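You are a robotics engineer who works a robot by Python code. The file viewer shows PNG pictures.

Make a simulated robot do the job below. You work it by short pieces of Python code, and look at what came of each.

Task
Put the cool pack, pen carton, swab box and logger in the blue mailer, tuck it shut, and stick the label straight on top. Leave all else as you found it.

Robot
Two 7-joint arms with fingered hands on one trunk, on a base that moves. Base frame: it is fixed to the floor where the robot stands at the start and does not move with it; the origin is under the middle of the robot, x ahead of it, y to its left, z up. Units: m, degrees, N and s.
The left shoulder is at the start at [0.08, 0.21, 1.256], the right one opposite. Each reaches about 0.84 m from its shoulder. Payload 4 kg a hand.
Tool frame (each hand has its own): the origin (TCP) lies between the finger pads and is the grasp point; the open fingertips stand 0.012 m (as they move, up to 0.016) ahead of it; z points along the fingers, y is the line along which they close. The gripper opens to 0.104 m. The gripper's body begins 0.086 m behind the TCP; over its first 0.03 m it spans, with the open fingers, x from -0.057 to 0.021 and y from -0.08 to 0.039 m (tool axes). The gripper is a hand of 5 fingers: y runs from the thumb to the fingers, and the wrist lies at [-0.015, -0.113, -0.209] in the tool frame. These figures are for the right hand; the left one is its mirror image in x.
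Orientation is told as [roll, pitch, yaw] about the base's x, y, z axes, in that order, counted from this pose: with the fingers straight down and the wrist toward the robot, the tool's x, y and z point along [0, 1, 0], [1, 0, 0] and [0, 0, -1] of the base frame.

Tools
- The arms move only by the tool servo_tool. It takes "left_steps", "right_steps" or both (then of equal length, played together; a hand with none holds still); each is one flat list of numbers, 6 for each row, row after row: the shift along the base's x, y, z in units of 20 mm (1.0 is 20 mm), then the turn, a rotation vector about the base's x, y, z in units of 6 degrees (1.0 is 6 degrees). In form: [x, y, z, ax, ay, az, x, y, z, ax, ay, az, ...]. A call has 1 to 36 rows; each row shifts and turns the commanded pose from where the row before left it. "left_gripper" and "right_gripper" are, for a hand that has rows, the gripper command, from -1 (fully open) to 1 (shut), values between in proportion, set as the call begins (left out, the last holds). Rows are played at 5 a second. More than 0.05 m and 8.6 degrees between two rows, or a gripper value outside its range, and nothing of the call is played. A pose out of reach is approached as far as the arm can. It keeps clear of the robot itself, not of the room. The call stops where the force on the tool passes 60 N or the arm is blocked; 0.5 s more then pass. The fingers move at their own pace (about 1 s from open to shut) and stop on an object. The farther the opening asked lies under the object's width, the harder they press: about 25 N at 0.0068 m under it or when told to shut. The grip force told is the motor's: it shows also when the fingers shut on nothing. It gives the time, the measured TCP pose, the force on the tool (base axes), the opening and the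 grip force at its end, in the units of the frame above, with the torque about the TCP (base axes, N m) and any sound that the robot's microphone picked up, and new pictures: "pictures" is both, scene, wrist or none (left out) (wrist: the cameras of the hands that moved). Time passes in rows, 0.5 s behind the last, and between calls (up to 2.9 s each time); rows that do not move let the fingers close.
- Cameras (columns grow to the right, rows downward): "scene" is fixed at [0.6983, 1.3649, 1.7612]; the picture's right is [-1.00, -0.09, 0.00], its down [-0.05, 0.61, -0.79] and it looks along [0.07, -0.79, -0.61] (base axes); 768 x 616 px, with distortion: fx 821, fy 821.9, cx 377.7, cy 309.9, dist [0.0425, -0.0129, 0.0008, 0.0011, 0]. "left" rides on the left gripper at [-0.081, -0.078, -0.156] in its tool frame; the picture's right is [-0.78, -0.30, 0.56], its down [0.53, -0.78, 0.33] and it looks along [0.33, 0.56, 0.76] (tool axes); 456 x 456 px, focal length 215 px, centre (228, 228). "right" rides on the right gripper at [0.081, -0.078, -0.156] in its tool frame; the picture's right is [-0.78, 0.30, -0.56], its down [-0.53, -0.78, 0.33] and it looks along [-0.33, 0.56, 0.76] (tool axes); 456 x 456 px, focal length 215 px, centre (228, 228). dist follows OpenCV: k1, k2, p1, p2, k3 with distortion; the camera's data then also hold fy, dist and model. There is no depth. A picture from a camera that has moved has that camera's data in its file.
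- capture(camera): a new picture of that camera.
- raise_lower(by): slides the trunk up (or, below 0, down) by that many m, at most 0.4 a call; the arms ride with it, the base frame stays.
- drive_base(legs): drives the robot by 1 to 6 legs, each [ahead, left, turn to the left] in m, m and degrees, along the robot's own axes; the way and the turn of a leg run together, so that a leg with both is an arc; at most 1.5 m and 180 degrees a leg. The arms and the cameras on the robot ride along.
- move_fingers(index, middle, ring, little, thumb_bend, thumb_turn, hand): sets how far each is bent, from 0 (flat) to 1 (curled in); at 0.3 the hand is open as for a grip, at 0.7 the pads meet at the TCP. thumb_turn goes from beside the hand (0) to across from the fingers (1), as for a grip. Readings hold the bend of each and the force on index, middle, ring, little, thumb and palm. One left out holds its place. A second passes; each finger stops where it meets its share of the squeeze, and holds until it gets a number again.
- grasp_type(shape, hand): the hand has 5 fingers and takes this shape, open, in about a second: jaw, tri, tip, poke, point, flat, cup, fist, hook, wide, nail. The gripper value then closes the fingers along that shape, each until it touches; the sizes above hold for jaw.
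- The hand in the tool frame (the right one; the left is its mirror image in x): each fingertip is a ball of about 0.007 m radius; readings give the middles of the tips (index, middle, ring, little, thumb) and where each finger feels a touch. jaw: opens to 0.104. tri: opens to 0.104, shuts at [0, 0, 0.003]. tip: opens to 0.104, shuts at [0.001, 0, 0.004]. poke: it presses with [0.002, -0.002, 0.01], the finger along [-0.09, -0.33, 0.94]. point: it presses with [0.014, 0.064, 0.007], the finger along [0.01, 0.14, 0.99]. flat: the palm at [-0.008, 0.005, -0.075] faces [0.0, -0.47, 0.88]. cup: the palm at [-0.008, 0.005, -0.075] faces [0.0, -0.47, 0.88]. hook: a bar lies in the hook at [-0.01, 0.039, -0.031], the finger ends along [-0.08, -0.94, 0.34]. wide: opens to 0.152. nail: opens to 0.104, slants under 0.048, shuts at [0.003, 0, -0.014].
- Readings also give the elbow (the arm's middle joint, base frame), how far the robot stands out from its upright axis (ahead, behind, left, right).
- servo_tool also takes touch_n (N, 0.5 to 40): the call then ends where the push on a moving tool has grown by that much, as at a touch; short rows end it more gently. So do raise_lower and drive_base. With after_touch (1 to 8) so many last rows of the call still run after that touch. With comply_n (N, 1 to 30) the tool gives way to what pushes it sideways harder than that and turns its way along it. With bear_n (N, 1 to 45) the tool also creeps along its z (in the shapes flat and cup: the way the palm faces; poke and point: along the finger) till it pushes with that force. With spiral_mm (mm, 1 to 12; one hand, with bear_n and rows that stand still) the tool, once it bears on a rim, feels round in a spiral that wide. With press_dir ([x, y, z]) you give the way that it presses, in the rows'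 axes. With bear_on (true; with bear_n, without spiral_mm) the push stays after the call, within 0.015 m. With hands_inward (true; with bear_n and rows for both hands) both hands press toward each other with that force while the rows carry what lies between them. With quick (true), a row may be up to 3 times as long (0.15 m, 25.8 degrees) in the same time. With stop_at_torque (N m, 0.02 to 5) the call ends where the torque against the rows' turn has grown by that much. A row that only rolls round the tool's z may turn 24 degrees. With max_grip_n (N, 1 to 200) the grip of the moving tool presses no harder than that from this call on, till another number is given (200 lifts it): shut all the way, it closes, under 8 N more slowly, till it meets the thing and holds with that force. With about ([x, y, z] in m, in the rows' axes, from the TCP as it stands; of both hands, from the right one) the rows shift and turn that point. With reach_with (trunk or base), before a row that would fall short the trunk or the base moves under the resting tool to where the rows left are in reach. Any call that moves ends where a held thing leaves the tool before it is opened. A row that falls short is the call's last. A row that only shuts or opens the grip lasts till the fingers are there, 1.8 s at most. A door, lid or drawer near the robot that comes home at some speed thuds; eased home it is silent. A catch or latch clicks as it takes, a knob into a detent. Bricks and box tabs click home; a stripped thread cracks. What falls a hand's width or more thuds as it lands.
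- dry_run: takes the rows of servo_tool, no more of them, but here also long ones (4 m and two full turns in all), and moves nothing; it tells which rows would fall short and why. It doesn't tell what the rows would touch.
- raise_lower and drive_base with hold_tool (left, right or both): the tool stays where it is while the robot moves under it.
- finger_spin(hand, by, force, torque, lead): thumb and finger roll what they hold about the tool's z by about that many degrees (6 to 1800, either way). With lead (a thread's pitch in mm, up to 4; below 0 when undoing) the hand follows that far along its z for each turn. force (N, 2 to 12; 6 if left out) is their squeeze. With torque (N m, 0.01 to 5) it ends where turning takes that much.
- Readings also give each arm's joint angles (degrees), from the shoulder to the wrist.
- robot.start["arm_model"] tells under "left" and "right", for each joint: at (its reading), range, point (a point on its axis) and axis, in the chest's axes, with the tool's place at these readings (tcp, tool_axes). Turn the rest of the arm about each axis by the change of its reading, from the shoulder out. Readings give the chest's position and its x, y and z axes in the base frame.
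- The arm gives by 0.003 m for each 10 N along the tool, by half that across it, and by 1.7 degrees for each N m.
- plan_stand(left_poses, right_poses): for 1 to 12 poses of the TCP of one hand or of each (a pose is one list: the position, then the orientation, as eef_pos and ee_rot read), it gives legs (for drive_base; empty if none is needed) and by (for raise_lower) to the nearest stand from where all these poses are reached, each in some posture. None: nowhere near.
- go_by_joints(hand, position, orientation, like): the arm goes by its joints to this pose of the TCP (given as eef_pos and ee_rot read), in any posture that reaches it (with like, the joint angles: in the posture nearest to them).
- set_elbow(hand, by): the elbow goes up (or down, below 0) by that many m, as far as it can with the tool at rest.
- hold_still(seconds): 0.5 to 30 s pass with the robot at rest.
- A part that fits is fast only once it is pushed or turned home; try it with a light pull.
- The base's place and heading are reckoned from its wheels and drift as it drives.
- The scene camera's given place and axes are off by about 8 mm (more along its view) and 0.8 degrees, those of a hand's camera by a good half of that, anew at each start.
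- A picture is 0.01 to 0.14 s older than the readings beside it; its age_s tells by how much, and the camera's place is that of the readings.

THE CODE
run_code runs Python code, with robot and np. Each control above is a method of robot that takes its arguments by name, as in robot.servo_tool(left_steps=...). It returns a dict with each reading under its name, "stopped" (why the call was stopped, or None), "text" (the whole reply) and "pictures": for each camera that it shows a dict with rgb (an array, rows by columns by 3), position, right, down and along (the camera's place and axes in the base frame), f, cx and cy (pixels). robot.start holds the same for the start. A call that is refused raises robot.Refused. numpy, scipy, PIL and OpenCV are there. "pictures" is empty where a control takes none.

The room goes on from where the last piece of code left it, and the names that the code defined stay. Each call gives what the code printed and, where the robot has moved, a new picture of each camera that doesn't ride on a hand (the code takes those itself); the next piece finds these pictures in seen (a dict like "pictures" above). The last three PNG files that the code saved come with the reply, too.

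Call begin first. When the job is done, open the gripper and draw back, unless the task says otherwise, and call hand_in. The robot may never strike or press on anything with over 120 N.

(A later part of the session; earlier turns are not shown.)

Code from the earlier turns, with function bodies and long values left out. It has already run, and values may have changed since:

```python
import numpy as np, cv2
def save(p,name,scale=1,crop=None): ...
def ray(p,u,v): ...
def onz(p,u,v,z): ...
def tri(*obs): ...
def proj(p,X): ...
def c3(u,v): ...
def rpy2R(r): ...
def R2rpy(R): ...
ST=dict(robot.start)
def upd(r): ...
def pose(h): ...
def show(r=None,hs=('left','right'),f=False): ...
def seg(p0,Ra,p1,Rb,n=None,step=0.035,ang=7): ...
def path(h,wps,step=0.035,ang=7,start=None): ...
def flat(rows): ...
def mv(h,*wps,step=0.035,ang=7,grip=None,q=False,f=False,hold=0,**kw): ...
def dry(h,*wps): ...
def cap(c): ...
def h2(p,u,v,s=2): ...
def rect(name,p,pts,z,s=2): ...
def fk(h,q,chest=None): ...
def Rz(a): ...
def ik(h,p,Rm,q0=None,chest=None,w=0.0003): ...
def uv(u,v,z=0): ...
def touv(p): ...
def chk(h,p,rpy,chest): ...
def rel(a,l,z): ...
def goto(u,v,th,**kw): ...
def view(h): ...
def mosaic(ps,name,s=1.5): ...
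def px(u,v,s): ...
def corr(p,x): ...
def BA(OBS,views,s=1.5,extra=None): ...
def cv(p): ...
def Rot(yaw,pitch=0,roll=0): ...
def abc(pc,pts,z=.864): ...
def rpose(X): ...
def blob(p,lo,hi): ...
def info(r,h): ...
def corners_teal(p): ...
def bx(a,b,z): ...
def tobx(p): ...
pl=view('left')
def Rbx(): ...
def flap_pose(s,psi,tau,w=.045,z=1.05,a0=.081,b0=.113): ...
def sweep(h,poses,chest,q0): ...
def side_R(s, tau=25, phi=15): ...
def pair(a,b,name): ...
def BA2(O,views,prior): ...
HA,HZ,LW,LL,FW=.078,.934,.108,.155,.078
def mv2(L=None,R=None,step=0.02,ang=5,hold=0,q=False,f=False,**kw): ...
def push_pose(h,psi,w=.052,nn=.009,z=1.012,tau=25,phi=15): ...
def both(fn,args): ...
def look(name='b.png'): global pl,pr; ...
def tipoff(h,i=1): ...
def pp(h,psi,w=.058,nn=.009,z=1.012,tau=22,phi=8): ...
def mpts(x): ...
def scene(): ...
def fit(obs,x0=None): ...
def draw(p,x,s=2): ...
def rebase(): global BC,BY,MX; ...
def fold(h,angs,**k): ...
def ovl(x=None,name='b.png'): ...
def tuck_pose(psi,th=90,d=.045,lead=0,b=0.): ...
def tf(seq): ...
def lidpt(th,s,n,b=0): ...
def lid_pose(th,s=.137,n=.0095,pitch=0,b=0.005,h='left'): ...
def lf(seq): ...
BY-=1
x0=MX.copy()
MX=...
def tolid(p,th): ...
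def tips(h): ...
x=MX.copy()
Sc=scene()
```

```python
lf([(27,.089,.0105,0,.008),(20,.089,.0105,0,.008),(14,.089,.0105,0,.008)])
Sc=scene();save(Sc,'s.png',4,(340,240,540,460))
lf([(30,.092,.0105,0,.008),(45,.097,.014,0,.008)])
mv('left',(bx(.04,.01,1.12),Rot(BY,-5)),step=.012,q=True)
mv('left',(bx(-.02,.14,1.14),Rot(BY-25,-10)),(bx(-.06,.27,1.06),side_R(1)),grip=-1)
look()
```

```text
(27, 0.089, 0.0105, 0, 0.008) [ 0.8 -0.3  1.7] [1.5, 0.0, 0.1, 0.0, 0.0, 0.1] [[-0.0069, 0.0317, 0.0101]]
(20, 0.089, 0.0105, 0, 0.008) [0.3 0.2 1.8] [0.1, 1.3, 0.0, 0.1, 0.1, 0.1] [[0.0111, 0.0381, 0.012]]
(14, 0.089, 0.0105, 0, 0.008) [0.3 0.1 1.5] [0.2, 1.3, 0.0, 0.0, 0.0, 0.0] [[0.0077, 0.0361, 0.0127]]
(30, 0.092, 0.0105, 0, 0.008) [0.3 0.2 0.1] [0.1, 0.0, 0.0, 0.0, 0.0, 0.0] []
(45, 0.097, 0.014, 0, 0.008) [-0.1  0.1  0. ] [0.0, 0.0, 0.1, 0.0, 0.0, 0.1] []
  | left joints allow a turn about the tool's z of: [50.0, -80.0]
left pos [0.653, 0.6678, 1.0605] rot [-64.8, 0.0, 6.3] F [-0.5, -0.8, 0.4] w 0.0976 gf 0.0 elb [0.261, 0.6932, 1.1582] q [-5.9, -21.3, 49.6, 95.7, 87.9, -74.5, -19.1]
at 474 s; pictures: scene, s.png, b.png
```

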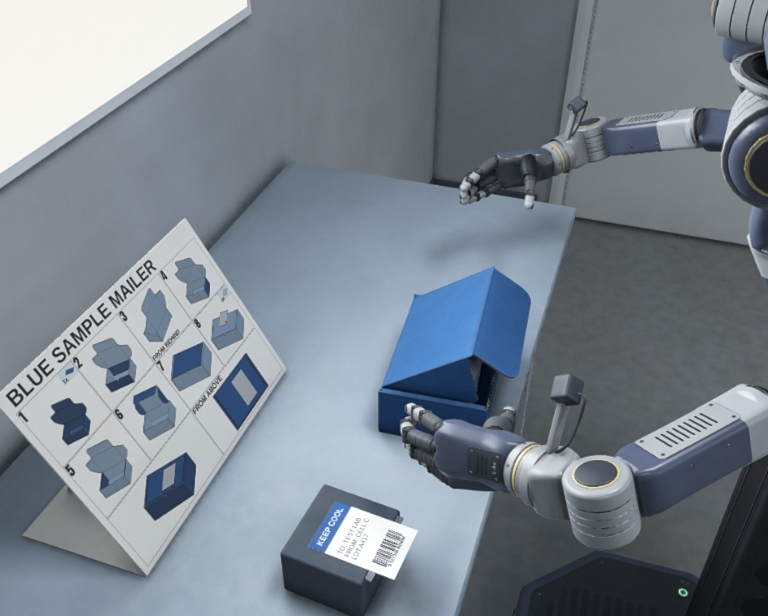

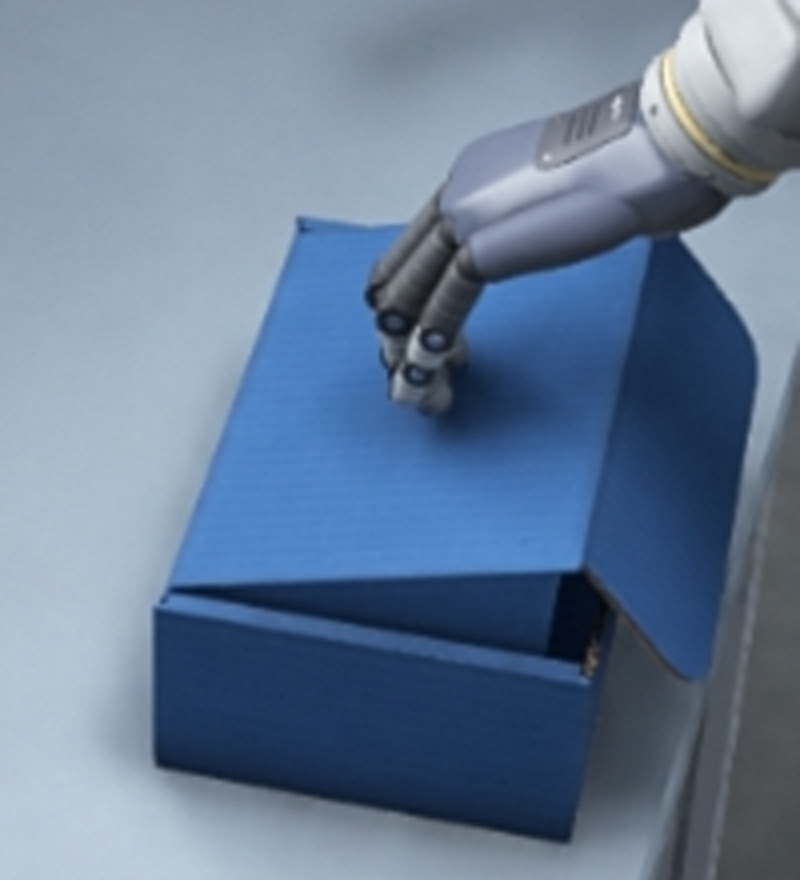

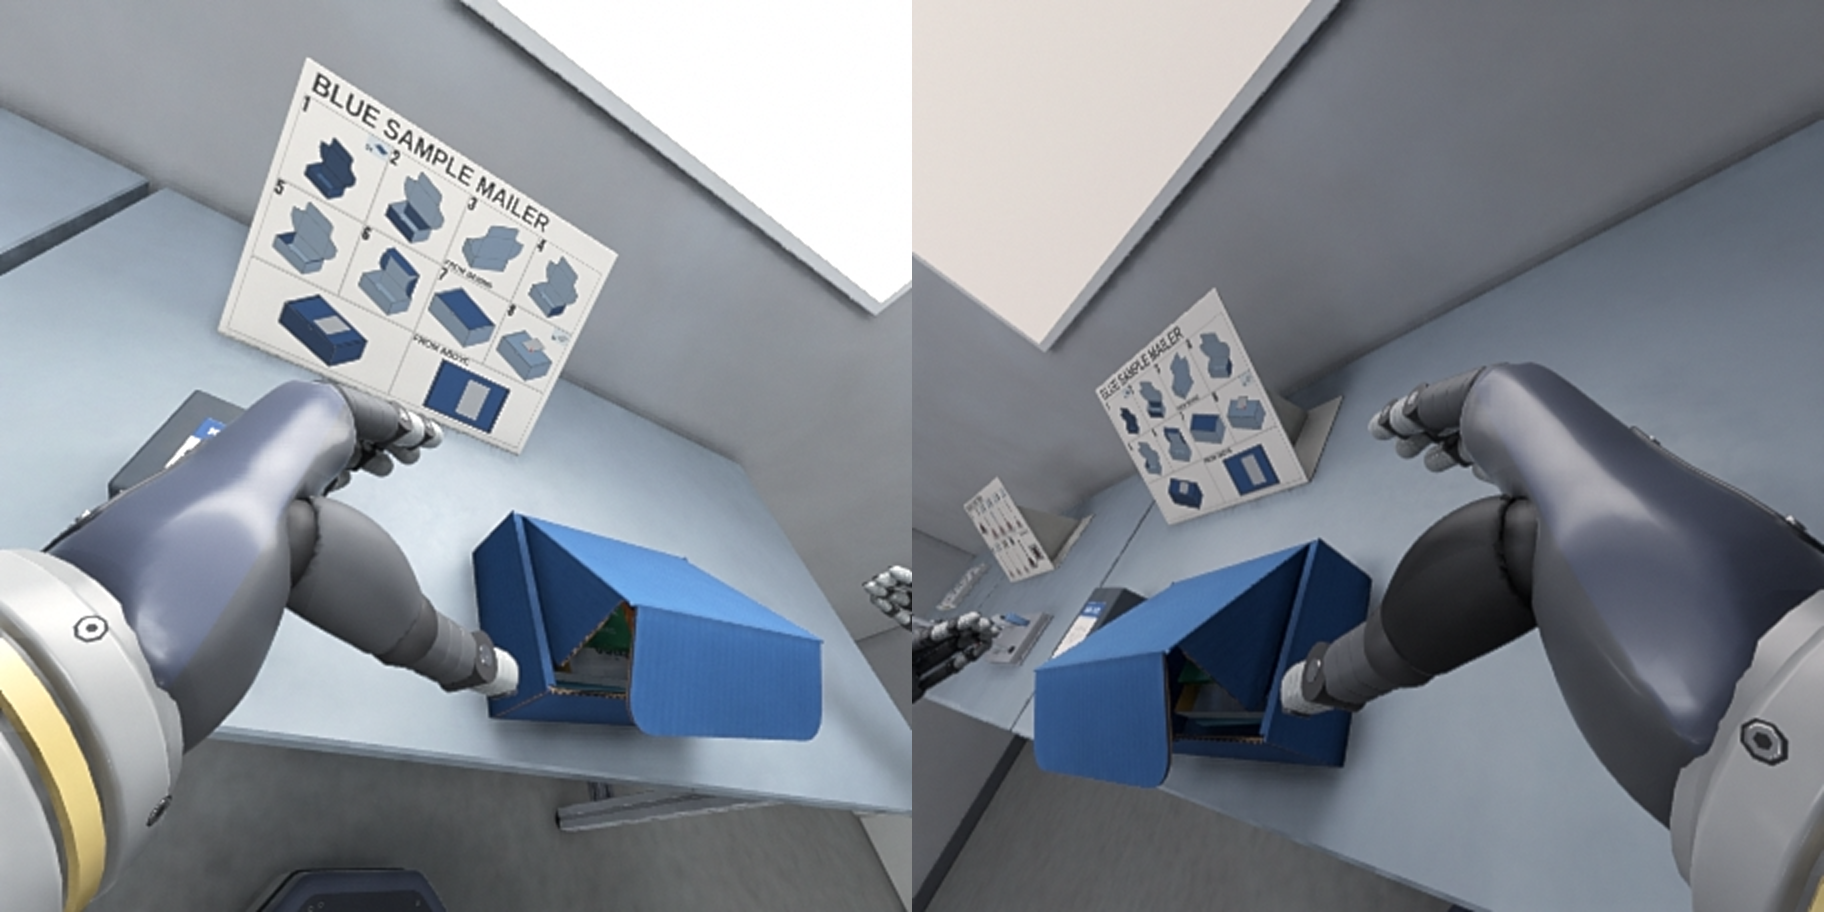

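```python
Sc=scene();x0=MX.copy();x0[3]=33
MX=fit([(pl,dict(LC=(636,606),RC=(823,641),BLt=(513,511),BLb=(473,553),FLb=(490,718),FLt=(548,688),BRt=(686,558),tipL=(655,737),tipR=(800,741))),
 (pr,dict(RC=(256,652),LC=(122,669),FRb=(431,766),BRt=(408,539),BRb=(460,581),BLt=(259,583),FRt=(355,741),tipR=(232,787),tipL=(135,770))),
 (Sc,dict(LC=(473,355),RC=(494,267),BLb=(378.5,431),BLt=(378.5,391),BRt=(415,294)))],x0)
rebase()
Rs=Rot(BY+90-3,-10)
dry('right',(bx(.12,-.18,1.05),Rot(BY+70,-30)),(bx(.12,-.035,.99),Rs),(bx(.10,-.035,.915),Rs))
sweep('right',[(bx(.12,-.18,1.05),Rot(BY+70,-30)),(bx(.12,-.035,.99),Rs),(bx(.10,-.035,.915),Rs)],None,ST['right_joint angles'])
ovl()
```

```text
fit [-0.001   0.0004  0.1113 33.6934 83.9768 95.8341 67.1512] rms 0.89
box at [0.5718 0.5262 0.    ] -8.686592863048375
right hand would fall short: row 3, 4, 5, 6, 7, 8 (row 3: joint 1 at its end (1 is at the shoulder); short by 0.011 m and 6.0 degrees; another posture of the arm reaches the last pose; with reach_with the robot looks for a place from which the rows are in reach)
right fingertips at the last pose, as now bent (base frame): [[0.77, 0.402, 0.923], [0.786, 0.399, 0.922], [0.803, 0.396, 0.926], [0.817, 0.387, 0.944], [0.752, 0.287, 0.904]]
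  err 0.043 12.2 q [-106.  -43.   90.   75.  116.  -53.  -94.] elb [-0.32 -0.39  1.21] wr [-0.03 -0.36  1.17]
  err 0.086 25.1 q [-106.  -17.   90.   87.   67.  -52.  -87.] elb [-0.35 -0.27  1.14] wr [-0.06 -0.21  1.15]
  err 0.08 22.6 q [-106.  -12.   90.   78.   64.  -50.  -95.] elb [-0.35 -0.25  1.14] wr [-0.06 -0.19  1.1 ]
at 476 s; pictures: scene, b.png
```

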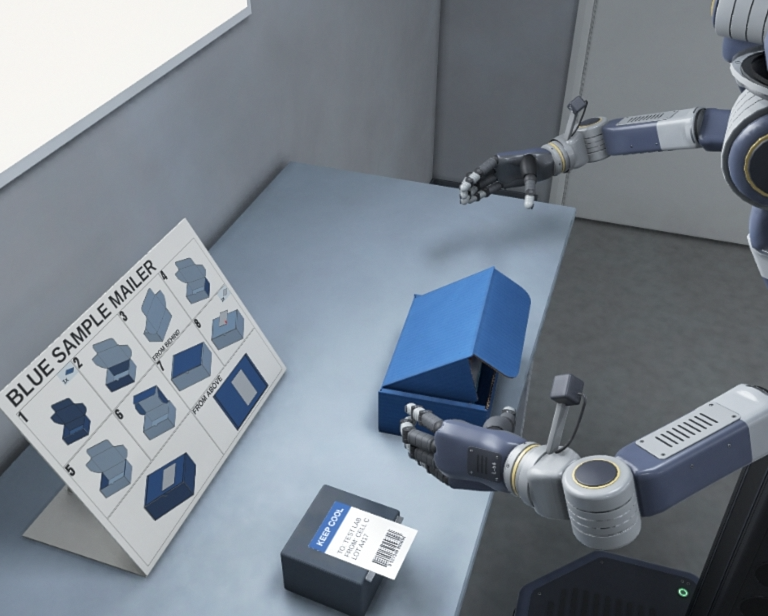

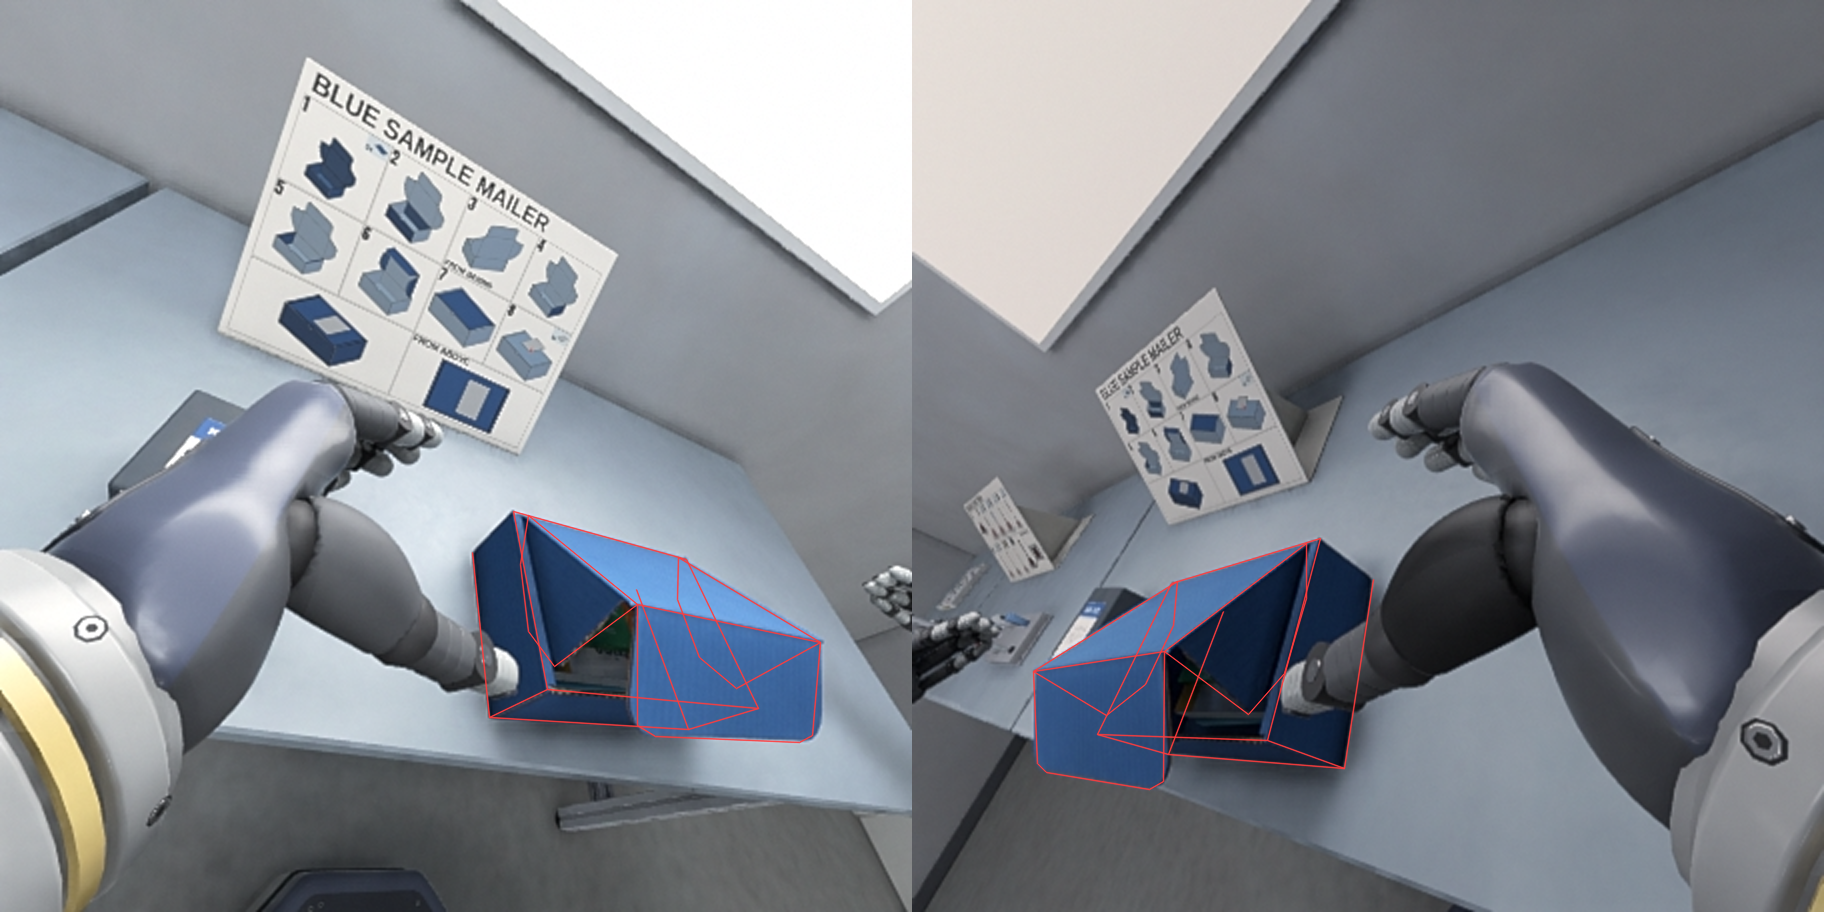

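```python
seed=[20,25,-25,70,50,-75,-70]
W=[(bx(.05,-.36,1.13),Rot(BY+45,-20)),(bx(.12,-.18,1.05),Rot(BY+70,-20)),(bx(.12,-.035,.99),Rs),(bx(.10,-.035,.915),Rs)]
sweep('right',W,None,seed)
mv('right',(bx(-.04,-.38,1.13),side_R(-1,40,20)))
q,e,ea,_=ik('right',*W[0],seed)
r=upd(robot.go_by_joints(hand='right',position=[float(v) for v in W[0][0]],orientation=[float(v) for v in R2rpy(W[0][1])],like=[float(v) for v in q]));show(r,('right',))
dry('right',*W[1:])
```

```text
err 0.0 0.0 q [  50.   33.   -8.   77.   63. -100.  -73.] elb [-0.26 -0.3   1.17] wr [-0.07 -0.5   1.29]
  err 0.0 0.0 q [ 27.  35. -16.  58.  66. -88. -86.] elb [-0.21 -0.27  1.18] wr [ 0.07 -0.35  1.21]
  err 0.0 0.0 q [  6.  41. -23.  44.  63. -78. -89.] elb [-0.17 -0.22  1.19] wr [ 0.13 -0.18  1.18]
  err 0.0 0.0 q [   4.   38.  -22.   33.   65.  -70. -100.] elb [-0.18 -0.22  1.19] wr [ 0.11 -0.18  1.1 ]
  | right joints allow a turn about the tool's z of: [130.0, -100.0]
right pos [0.5745, 0.0219, 1.1298] rot [50.1, 0.1, -28.6] F [0.3, 0.6, 0.4] w 0.0951 gf 0.1 elb [0.1297, 0.0747, 1.2666] q [-64.4, -55.7, 83.5, 91.7, 109.5, -53.2, -7.1]
right pos [0.6654, 0.0278, 1.1305] rot [-0.2, -20.0, 36.3] F [0.2, -0.2, -0.2] w 0.0951 gf 0.1 elb [0.3676, 0.1373, 1.1701] q [48.1, 32.2, -5.2, 77.7, 61.6, -101.1, -73.7]
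every row is in reach
right fingertips at the last pose, as now bent (base frame): [[0.769, 0.404, 0.922], [0.786, 0.401, 0.921], [0.803, 0.398, 0.925], [0.816, 0.389, 0.943], [0.751, 0.289, 0.903]]
at 484 s; pictures: scene
```

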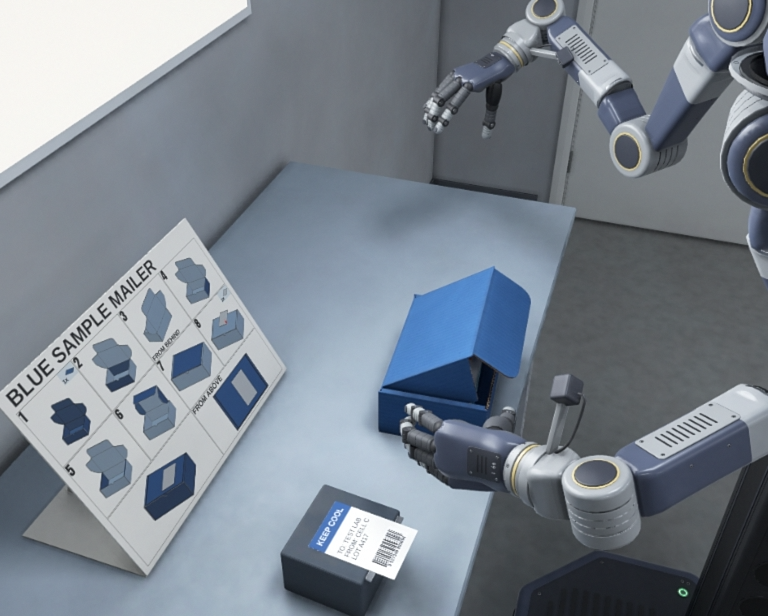

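```python
Rs=Rot(BY+87,-4)
mv('right',W[1],(bx(.115,-.035,.99),Rs),(bx(.108,-.035,.915),Rs),step=.02,q=True)
r=mv('right',(bx(.0925,-.035,.915),Rs),step=.003,hold=3,f=True);info(r,'right')
mv('left',(bx(-.10,.16,1.12),Rot(BY-25,-15)),(bx(-.07,0.0,1.08),Rot(BY,-15)),grip=0.02,hold=4,f=True)
look();ovl()
```

```text
| right joints allow a turn about the tool's z of: [190.0, -30.0]
right pos [0.7568, 0.3453, 0.9156] rot [0.2, -3.9, 78.3] F [0.3, 0.3, 1.0] w 0.0951 gf 0.1 elb [0.45, 0.2072, 1.1759] q [4.4, 35.7, -24.9, 41.2, 57.5, -70.6, -91.0]
   ff [0.1, 0.0, 0.1, 0.0, 0.0, 0.1] bend [0.31, 0.3, 0.3, 0.3, 0.34, 0.97] tips [[0.0058, 0.058, 0.0028], [-0.0114, 0.0589, 0.0041], [-0.0276, 0.0603, 0.0002], [-0.0438, 0.0567, -0.0184], [-0.0001, -0.0586, 0.0005]]
   mean [0.05, -0.12, -0.33] torque [0.04, -0.02, -0.01] touch None
  | left joints allow a turn about the tool's z of: [300.0, 0.0]
left pos [0.6003, 0.4048, 1.0807] rot [-0.1, -14.8, -8.5] F [-0.2, -0.3, -0.5] w 0.0502 gf 0.1 elb [0.2086, 0.6269, 1.1936] q [32.3, -35.4, -70.6, 113.9, -63.5, -55.4, 39.0]
   ff [0.1, 0.0, 0.0, 0.0, 0.0, 0.0] bend [0.5, 0.51, 0.5, 0.5, 0.52, 1.0] tips [[-0.0054, 0.033, 0.0038], [0.0111, 0.0317, 0.0044], [0.0266, 0.0338, 0.0004], [0.0434, 0.0342, -0.0118], [-0.0001, -0.0333, 0.0034]]
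at 498 s; pictures: scene, b.png
```

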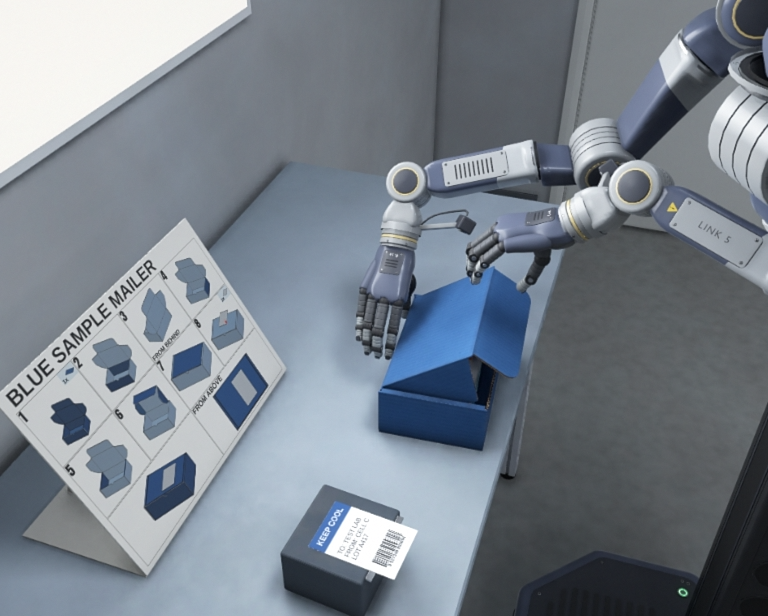

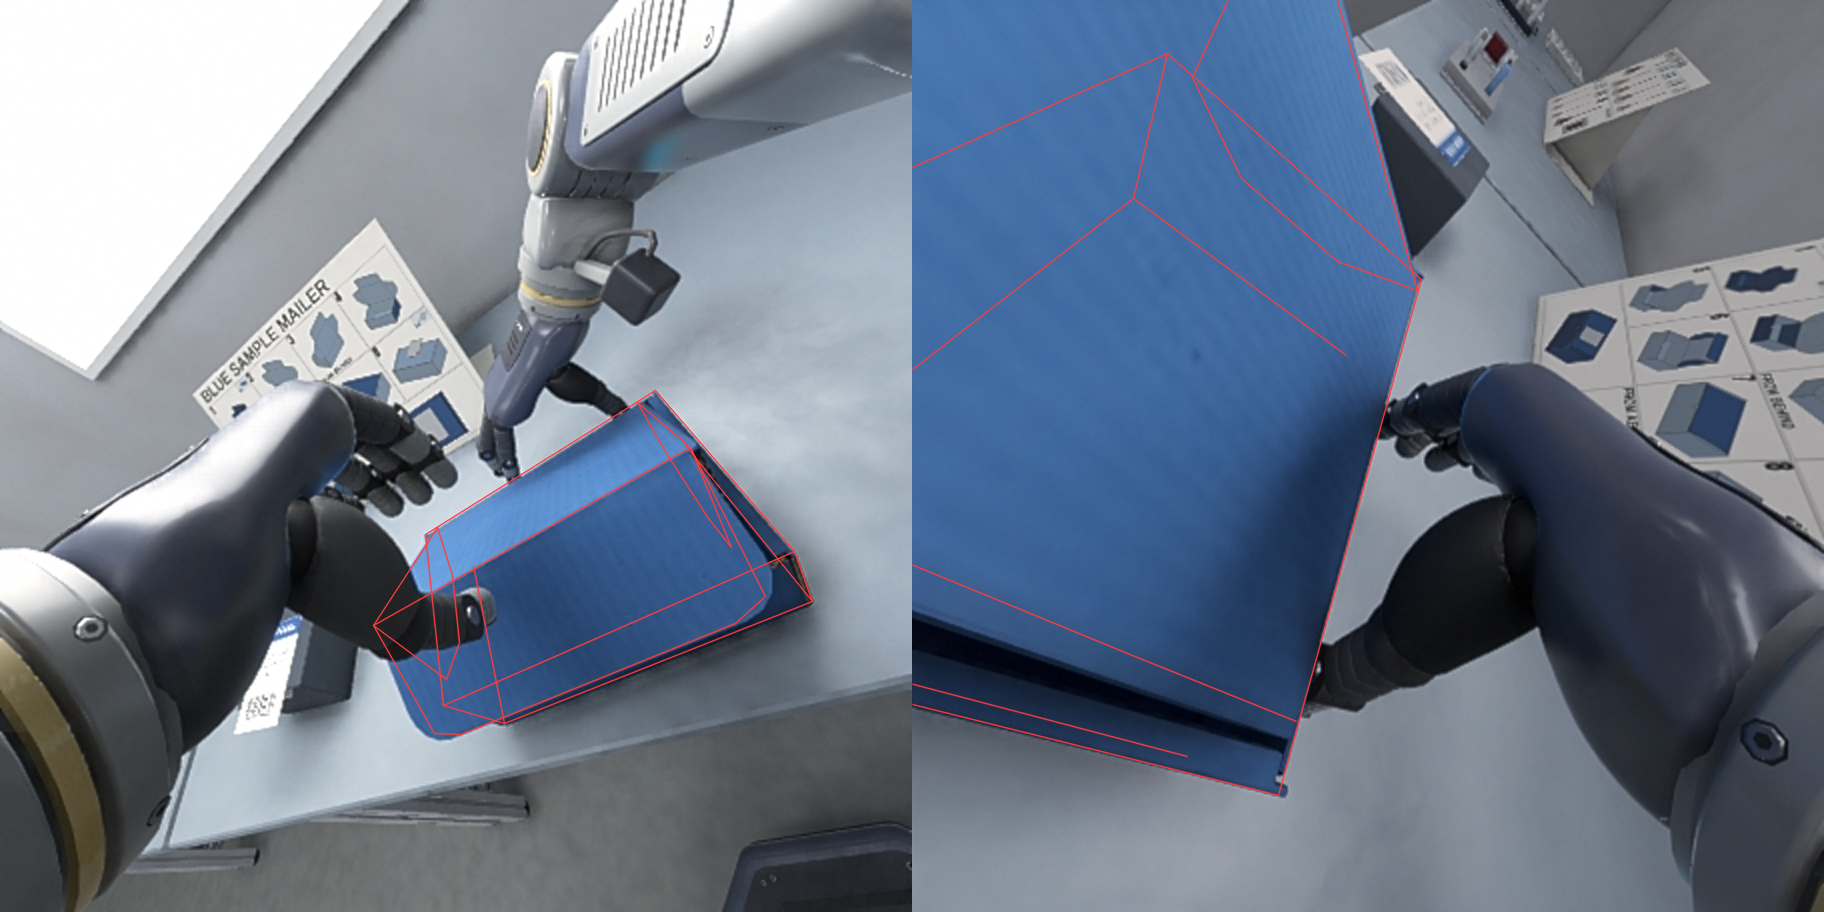

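```python
TT=np.array([0,-.0333,.0034]);FT=np.array([0,.0325,.004])
def thumb_pose(th,psi,d=.04,off=.0095,nf=.012,b=0.0):
    ps=np.radians(psi);s=LL+d*np.cos(ps)+off*np.sin(ps);n=-d*np.sin(ps)+off*np.cos(ps)
    D=np.linalg.norm(FT-TT);al=np.degrees(np.arcsin(min(.99,(nf-n)/D)))
    Rm=Rot(BY,-(al-th))
    return bx(*lidpt(th,s,n,b))-Rm@TT,Rm
for a in [(33.7,67,.04,.025,.03),(33.7,67),(35,85),(37,100),(37,112),(23,112)]:
    p,Rm=thumb_pose(*a);print(a,tobx(p),R2rpy(Rm).round(1),tolid(p+Rm@FT,a[0]))
def th(seq):
    for a in seq:
        r=mv('left',thumb_pose(*a),step=.004,ang=2.5,hold=3,q=True)
        print(a,'L',(Rz(-BY)@r['left_mean force']).round(1),r['left_finger forces'],'R',(Rz(-BY)@r['right_mean force']).round(1),r['right_finger forces'])
        if r['stopped'] or np.linalg.norm(r['left_mean force'])>10: print('halt');break
mv('left',thumb_pose(33.7,67,.04,.025,.03),step=.012)
th([(33.7,67,.04,.0095,.018),(34.5,76,.04,.0095,.017),(35.5,85,.04,.0095,.016),(37,94,.04,.0095,.014),(38,103),(38,111)])
look();x=MX.copy();x[3]=38;x[6]=111;ovl(x)
Sc=scene();save(Sc,'s.png',5,(370,260,550,460))
```

```text
(33.7, 67, 0.04, 0.025, 0.03) [-0.0698  0.      1.0368] [  0.  -26.4  -8.7] [ 0.1603  0.0297 -0.    ]
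(33.7, 67) [-0.0573 -0.      1.0149] [ 0.  -9.6 -8.7] [ 0.1311  0.0116 -0.    ]
(35, 85) [-0.0508 -0.      1.0107] [  0.  -15.8  -8.7] [ 0.1259  0.0116 -0.    ]
(37, 100) [-0.0415 -0.      1.0088] [  0.  -16.7  -8.7] [ 0.118   0.0116 -0.    ]
(37, 112) [-0.0343  0.      1.0036] [ -0.  -16.1  -8.7] [0.1089 0.0116 0.    ]
(23, 112) [-0.0478 -0.      0.9744] [  0.  -30.1  -8.7] [ 0.1089  0.0116 -0.    ]
  | left joints allow a turn about the tool's z of: [170.0, -20.0]
left pos [0.6009, 0.4034, 1.0371] rot [0.1, -26.3, -8.5] F [-0.2, -0.2, 0.3] w 0.0502 gf 0.0 elb [0.2041, 0.6661, 1.1883] q [18.3, -33.8, -57.4, 102.8, -85.8, -43.7, 69.7]
(33.7, 67, 0.04, 0.0095, 0.018) L [-0.3 -0.1  0.1] [0.0, 0.1, 0.1, 0.0, 0.2, 0.0] R [ 0.1 -0.  -0. ] [0.1, 0.0, 0.0, 0.0, 0.1, 0.0]
(34.5, 76, 0.04, 0.0095, 0.017) L [-1.5 -0.1  0.5] [0.1, 0.0, 0.0, 0.1, 1.0, 0.0] R [-0.2 -0.  -0. ] [0.1, 0.0, 0.0, 0.0, 0.0, 0.0]
(35.5, 85, 0.04, 0.0095, 0.016) L [-1.6 -0.   0.8] [0.0, 0.0, 0.0, 0.1, 1.8, 0.0] R [0.2 0.1 0.3] [0.2, 0.1, 0.1, 0.1, 0.3, 0.1]
(37, 94, 0.04, 0.0095, 0.014) L [-2.9  0.1  1.2] [0.1, 0.0, 0.0, 0.0, 2.9, 0.0] R [0.7 0.2 0.1] [0.4, 0.0, 0.0, 0.1, 0.5, 0.0]
(38, 103) L [-3.8  0.9  1.6] [0.0, 0.1, 0.0, 0.1, 4.2, 0.0] R [ 1.9 -0.4  0.1] [0.7, 0.0, 0.0, 0.1, 1.3, 0.0]
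(38, 111) L [-4.3  1.1  2. ] [0.0, 0.0, 0.0, 0.0, 4.5, 0.1] R [ 2.5 -0.5  0.2] [0.8, 0.0, 0.1, 0.1, 1.7, 0.1]
at 512 s; pictures: scene, b.png, s.png
```

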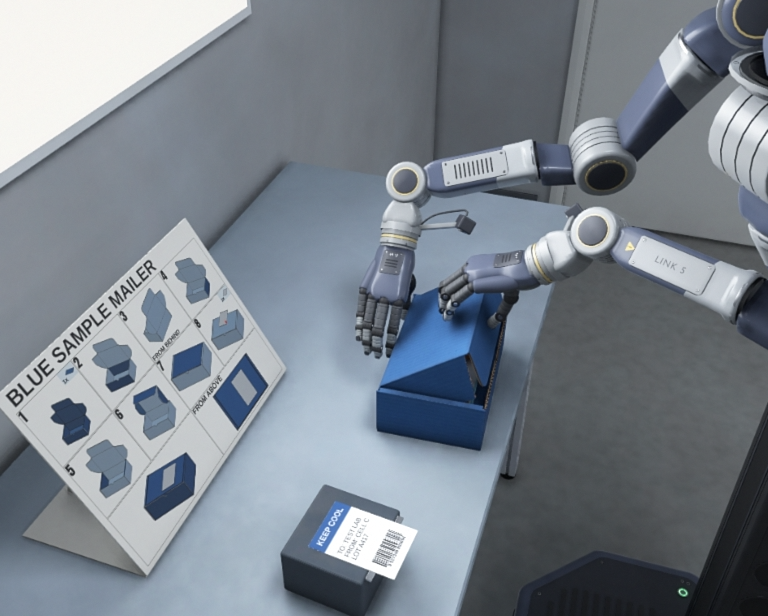

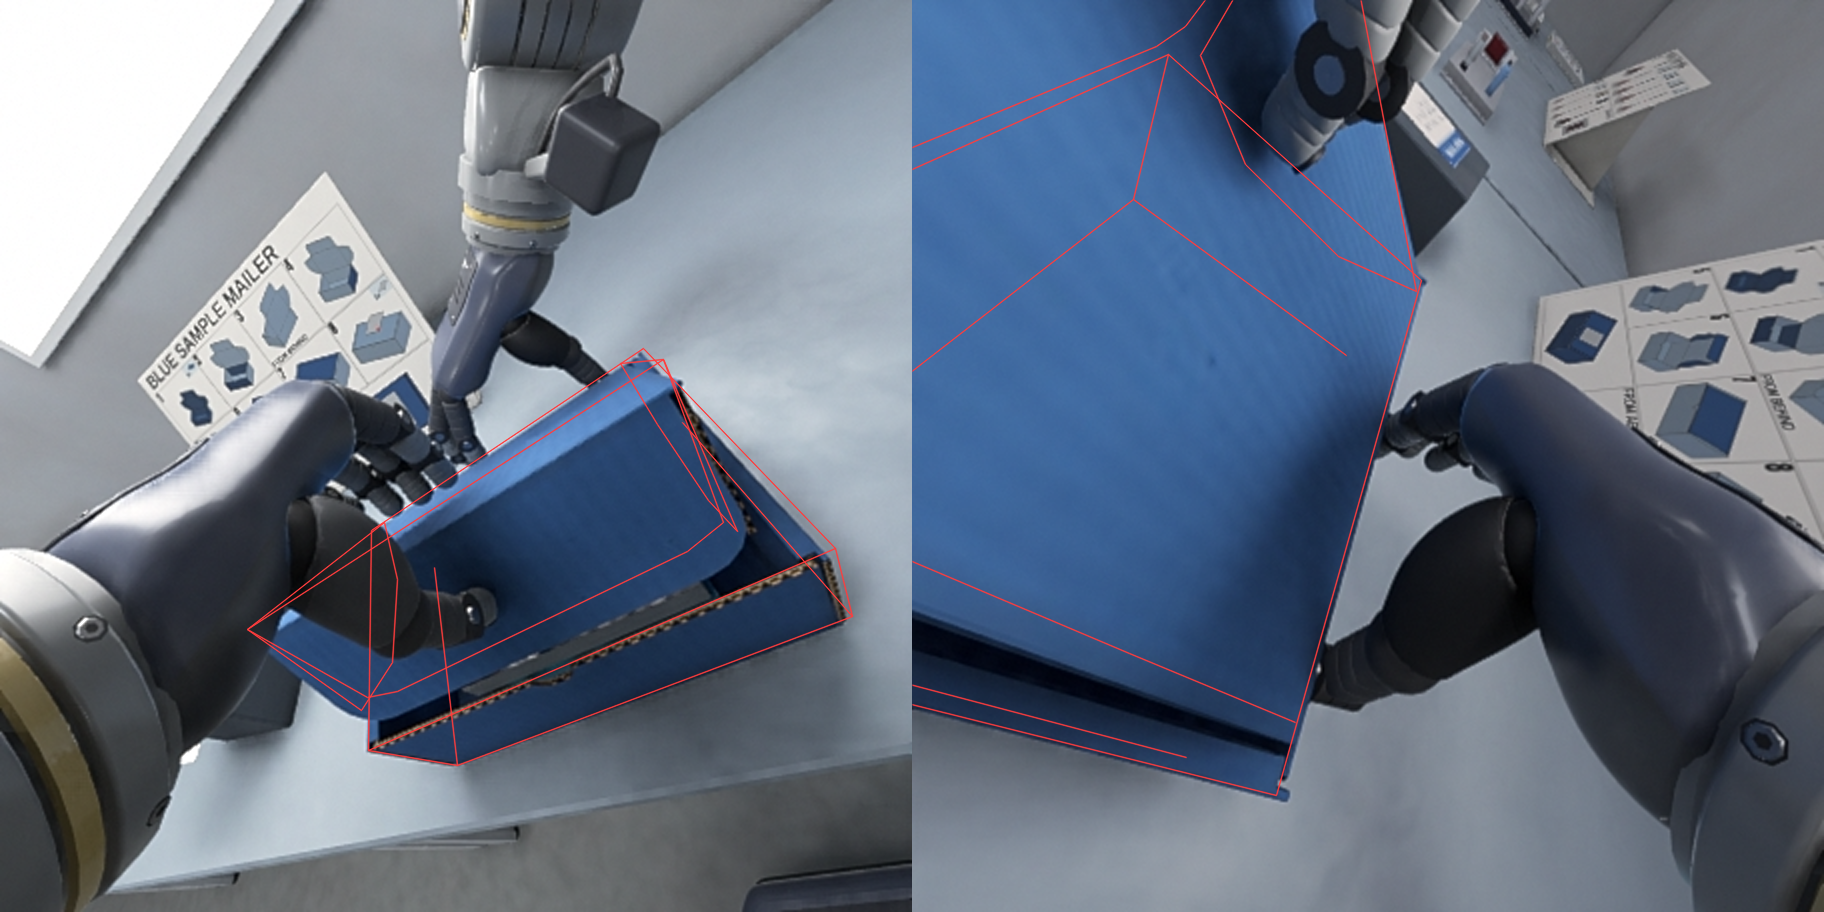

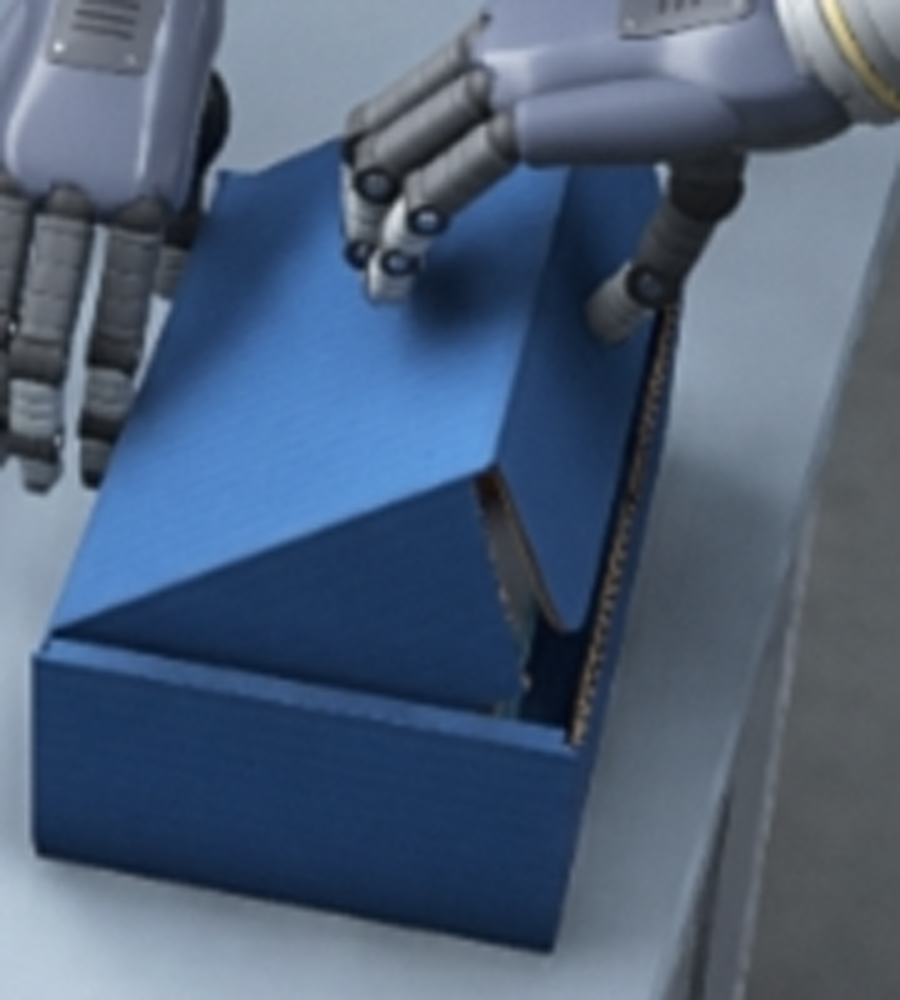

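```python
x0=MX.copy();x0[3]=35;x0[6]=105
x=fit([(pl,dict(RC=(679,384),LC=(281,612),FLt=(368,750),FLb=(457,766),FRb=(846,622),FRt=(830,551),BRt=(640,351),tipR=(708,574))),
 (Sc,dict(LC=(468.4,353.4),tipL=(484.4,386.2),FLb=(480.5,450),BLb=(377,431),FLt=(484,409.5)))],x0)
M=mpts(x);print(tobx(M['tipL']),np.hypot(*(tobx(M['tipL'])-[HA+x[0],0,HZ])[[0,2]]))
print([tolid(t,x[3]) for t in tips('left')])
ovl(x)
```

```text
fit [  0.0011   0.0009  -0.4904  33.8171  83.9768  95.8341 107.0961] rms 4.19
[-0.0714  0.0815  0.9456] 0.1509743789549743
[array([ 0.1089,  0.0192, -0.0051]), array([0.1093, 0.0178, 0.0114]), array([0.1109, 0.022 , 0.0269]), array([0.1199, 0.0303, 0.0437]), array([ 0.1522, -0.0301,  0.0009])]
at 512 s; pictures: b.png
```

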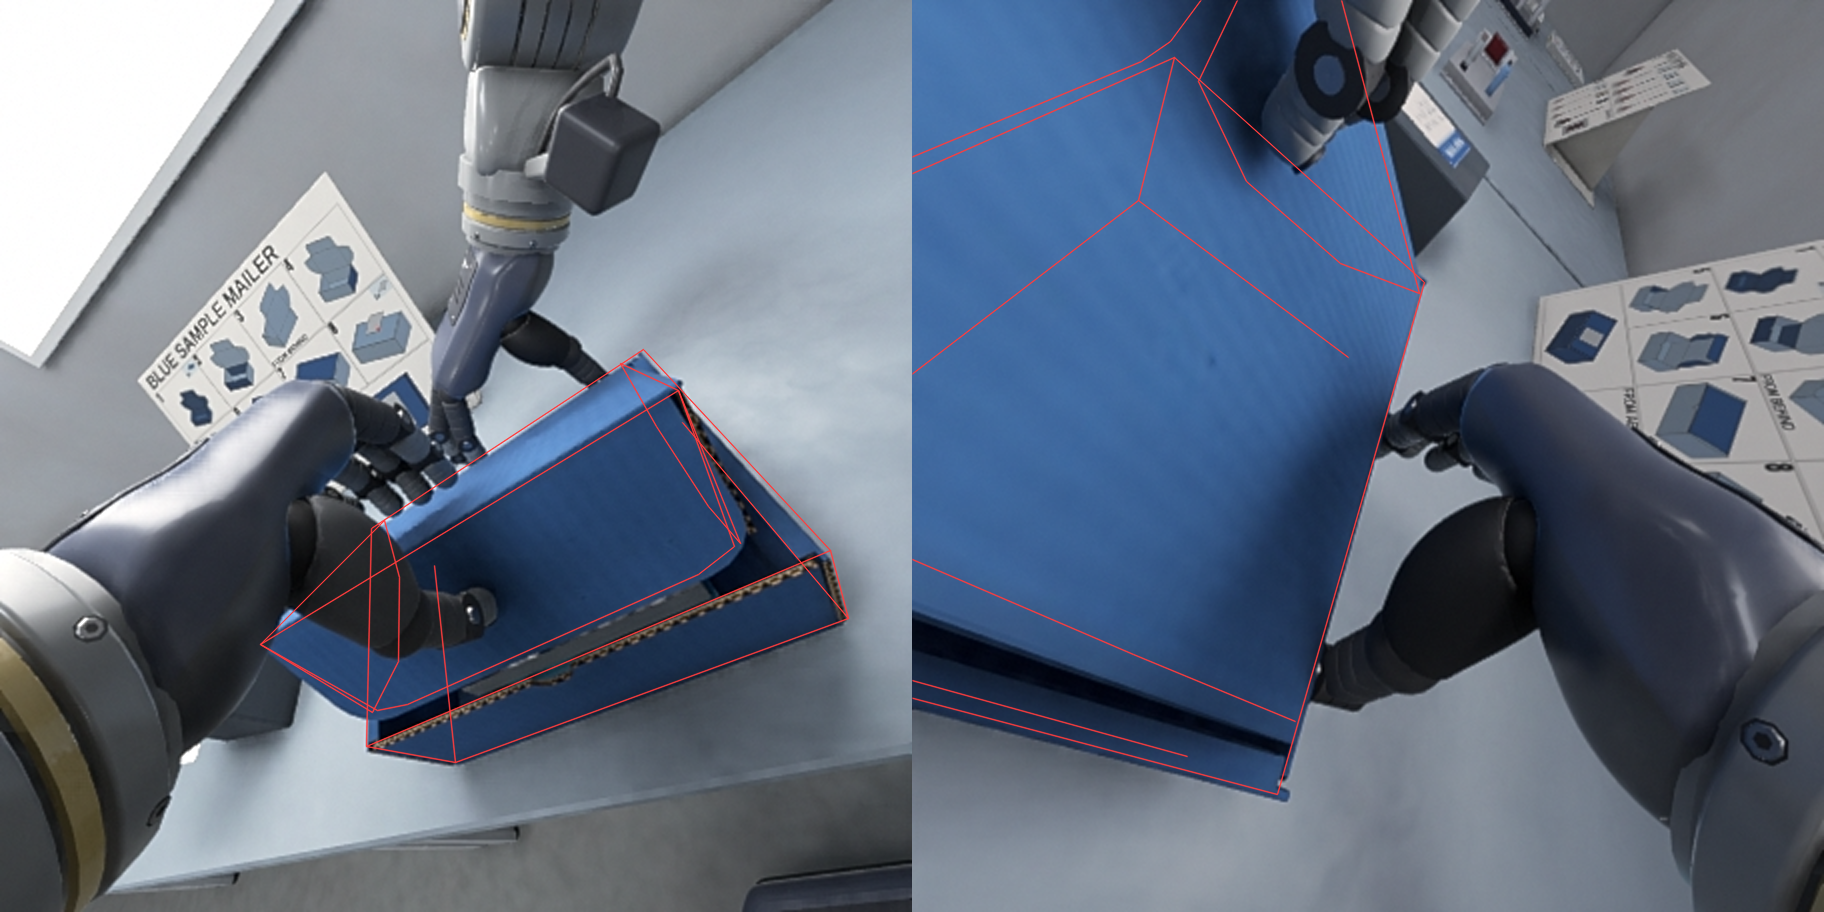

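```python
th([(37,113),(34,113),(31,113),(28,113),(25,113)])
look()
Sc=scene();save(Sc,'s.png',5,(370,260,550,460))
```

```text
(37, 113) L [-3.6  0.4  1.8] [0.0, 0.0, 0.0, 0.0, 4.3, 0.1] R [ 3.   0.1 -0.1] [1.1, 0.0, 0.1, 0.0, 2.1, 0.0]
(34, 113) L [-3.3 -0.5  1.7] [0.0, 0.0, 0.1, 0.1, 3.3, 0.0] R [3.1 0.1 0. ] [1.0, 0.0, 0.0, 0.0, 1.8, 0.0]
(31, 113) L [-3.5  0.5  1.7] [0.0, 0.1, 0.0, 0.1, 3.7, 0.1] R [ 2.9 -0.1 -0.4] [1.1, 0.1, 0.0, 0.1, 2.2, 0.0]
(28, 113) L [-3.4 -0.2  1.9] [0.0, 0.1, 0.1, 0.0, 3.2, 0.0] R [2.9 0.2 0.1] [0.9, 0.0, 0.1, 0.0, 2.1, 0.0]
(25, 113) L [-3.  -0.7  1.5] [0.0, 0.0, 0.1, 0.0, 3.5, 0.0] R [ 3.1  0.8 -0.4] [0.9, 0.0, 0.0, 0.0, 2.1, 0.0]
at 522 s; pictures: scene, b.png, s.png
```

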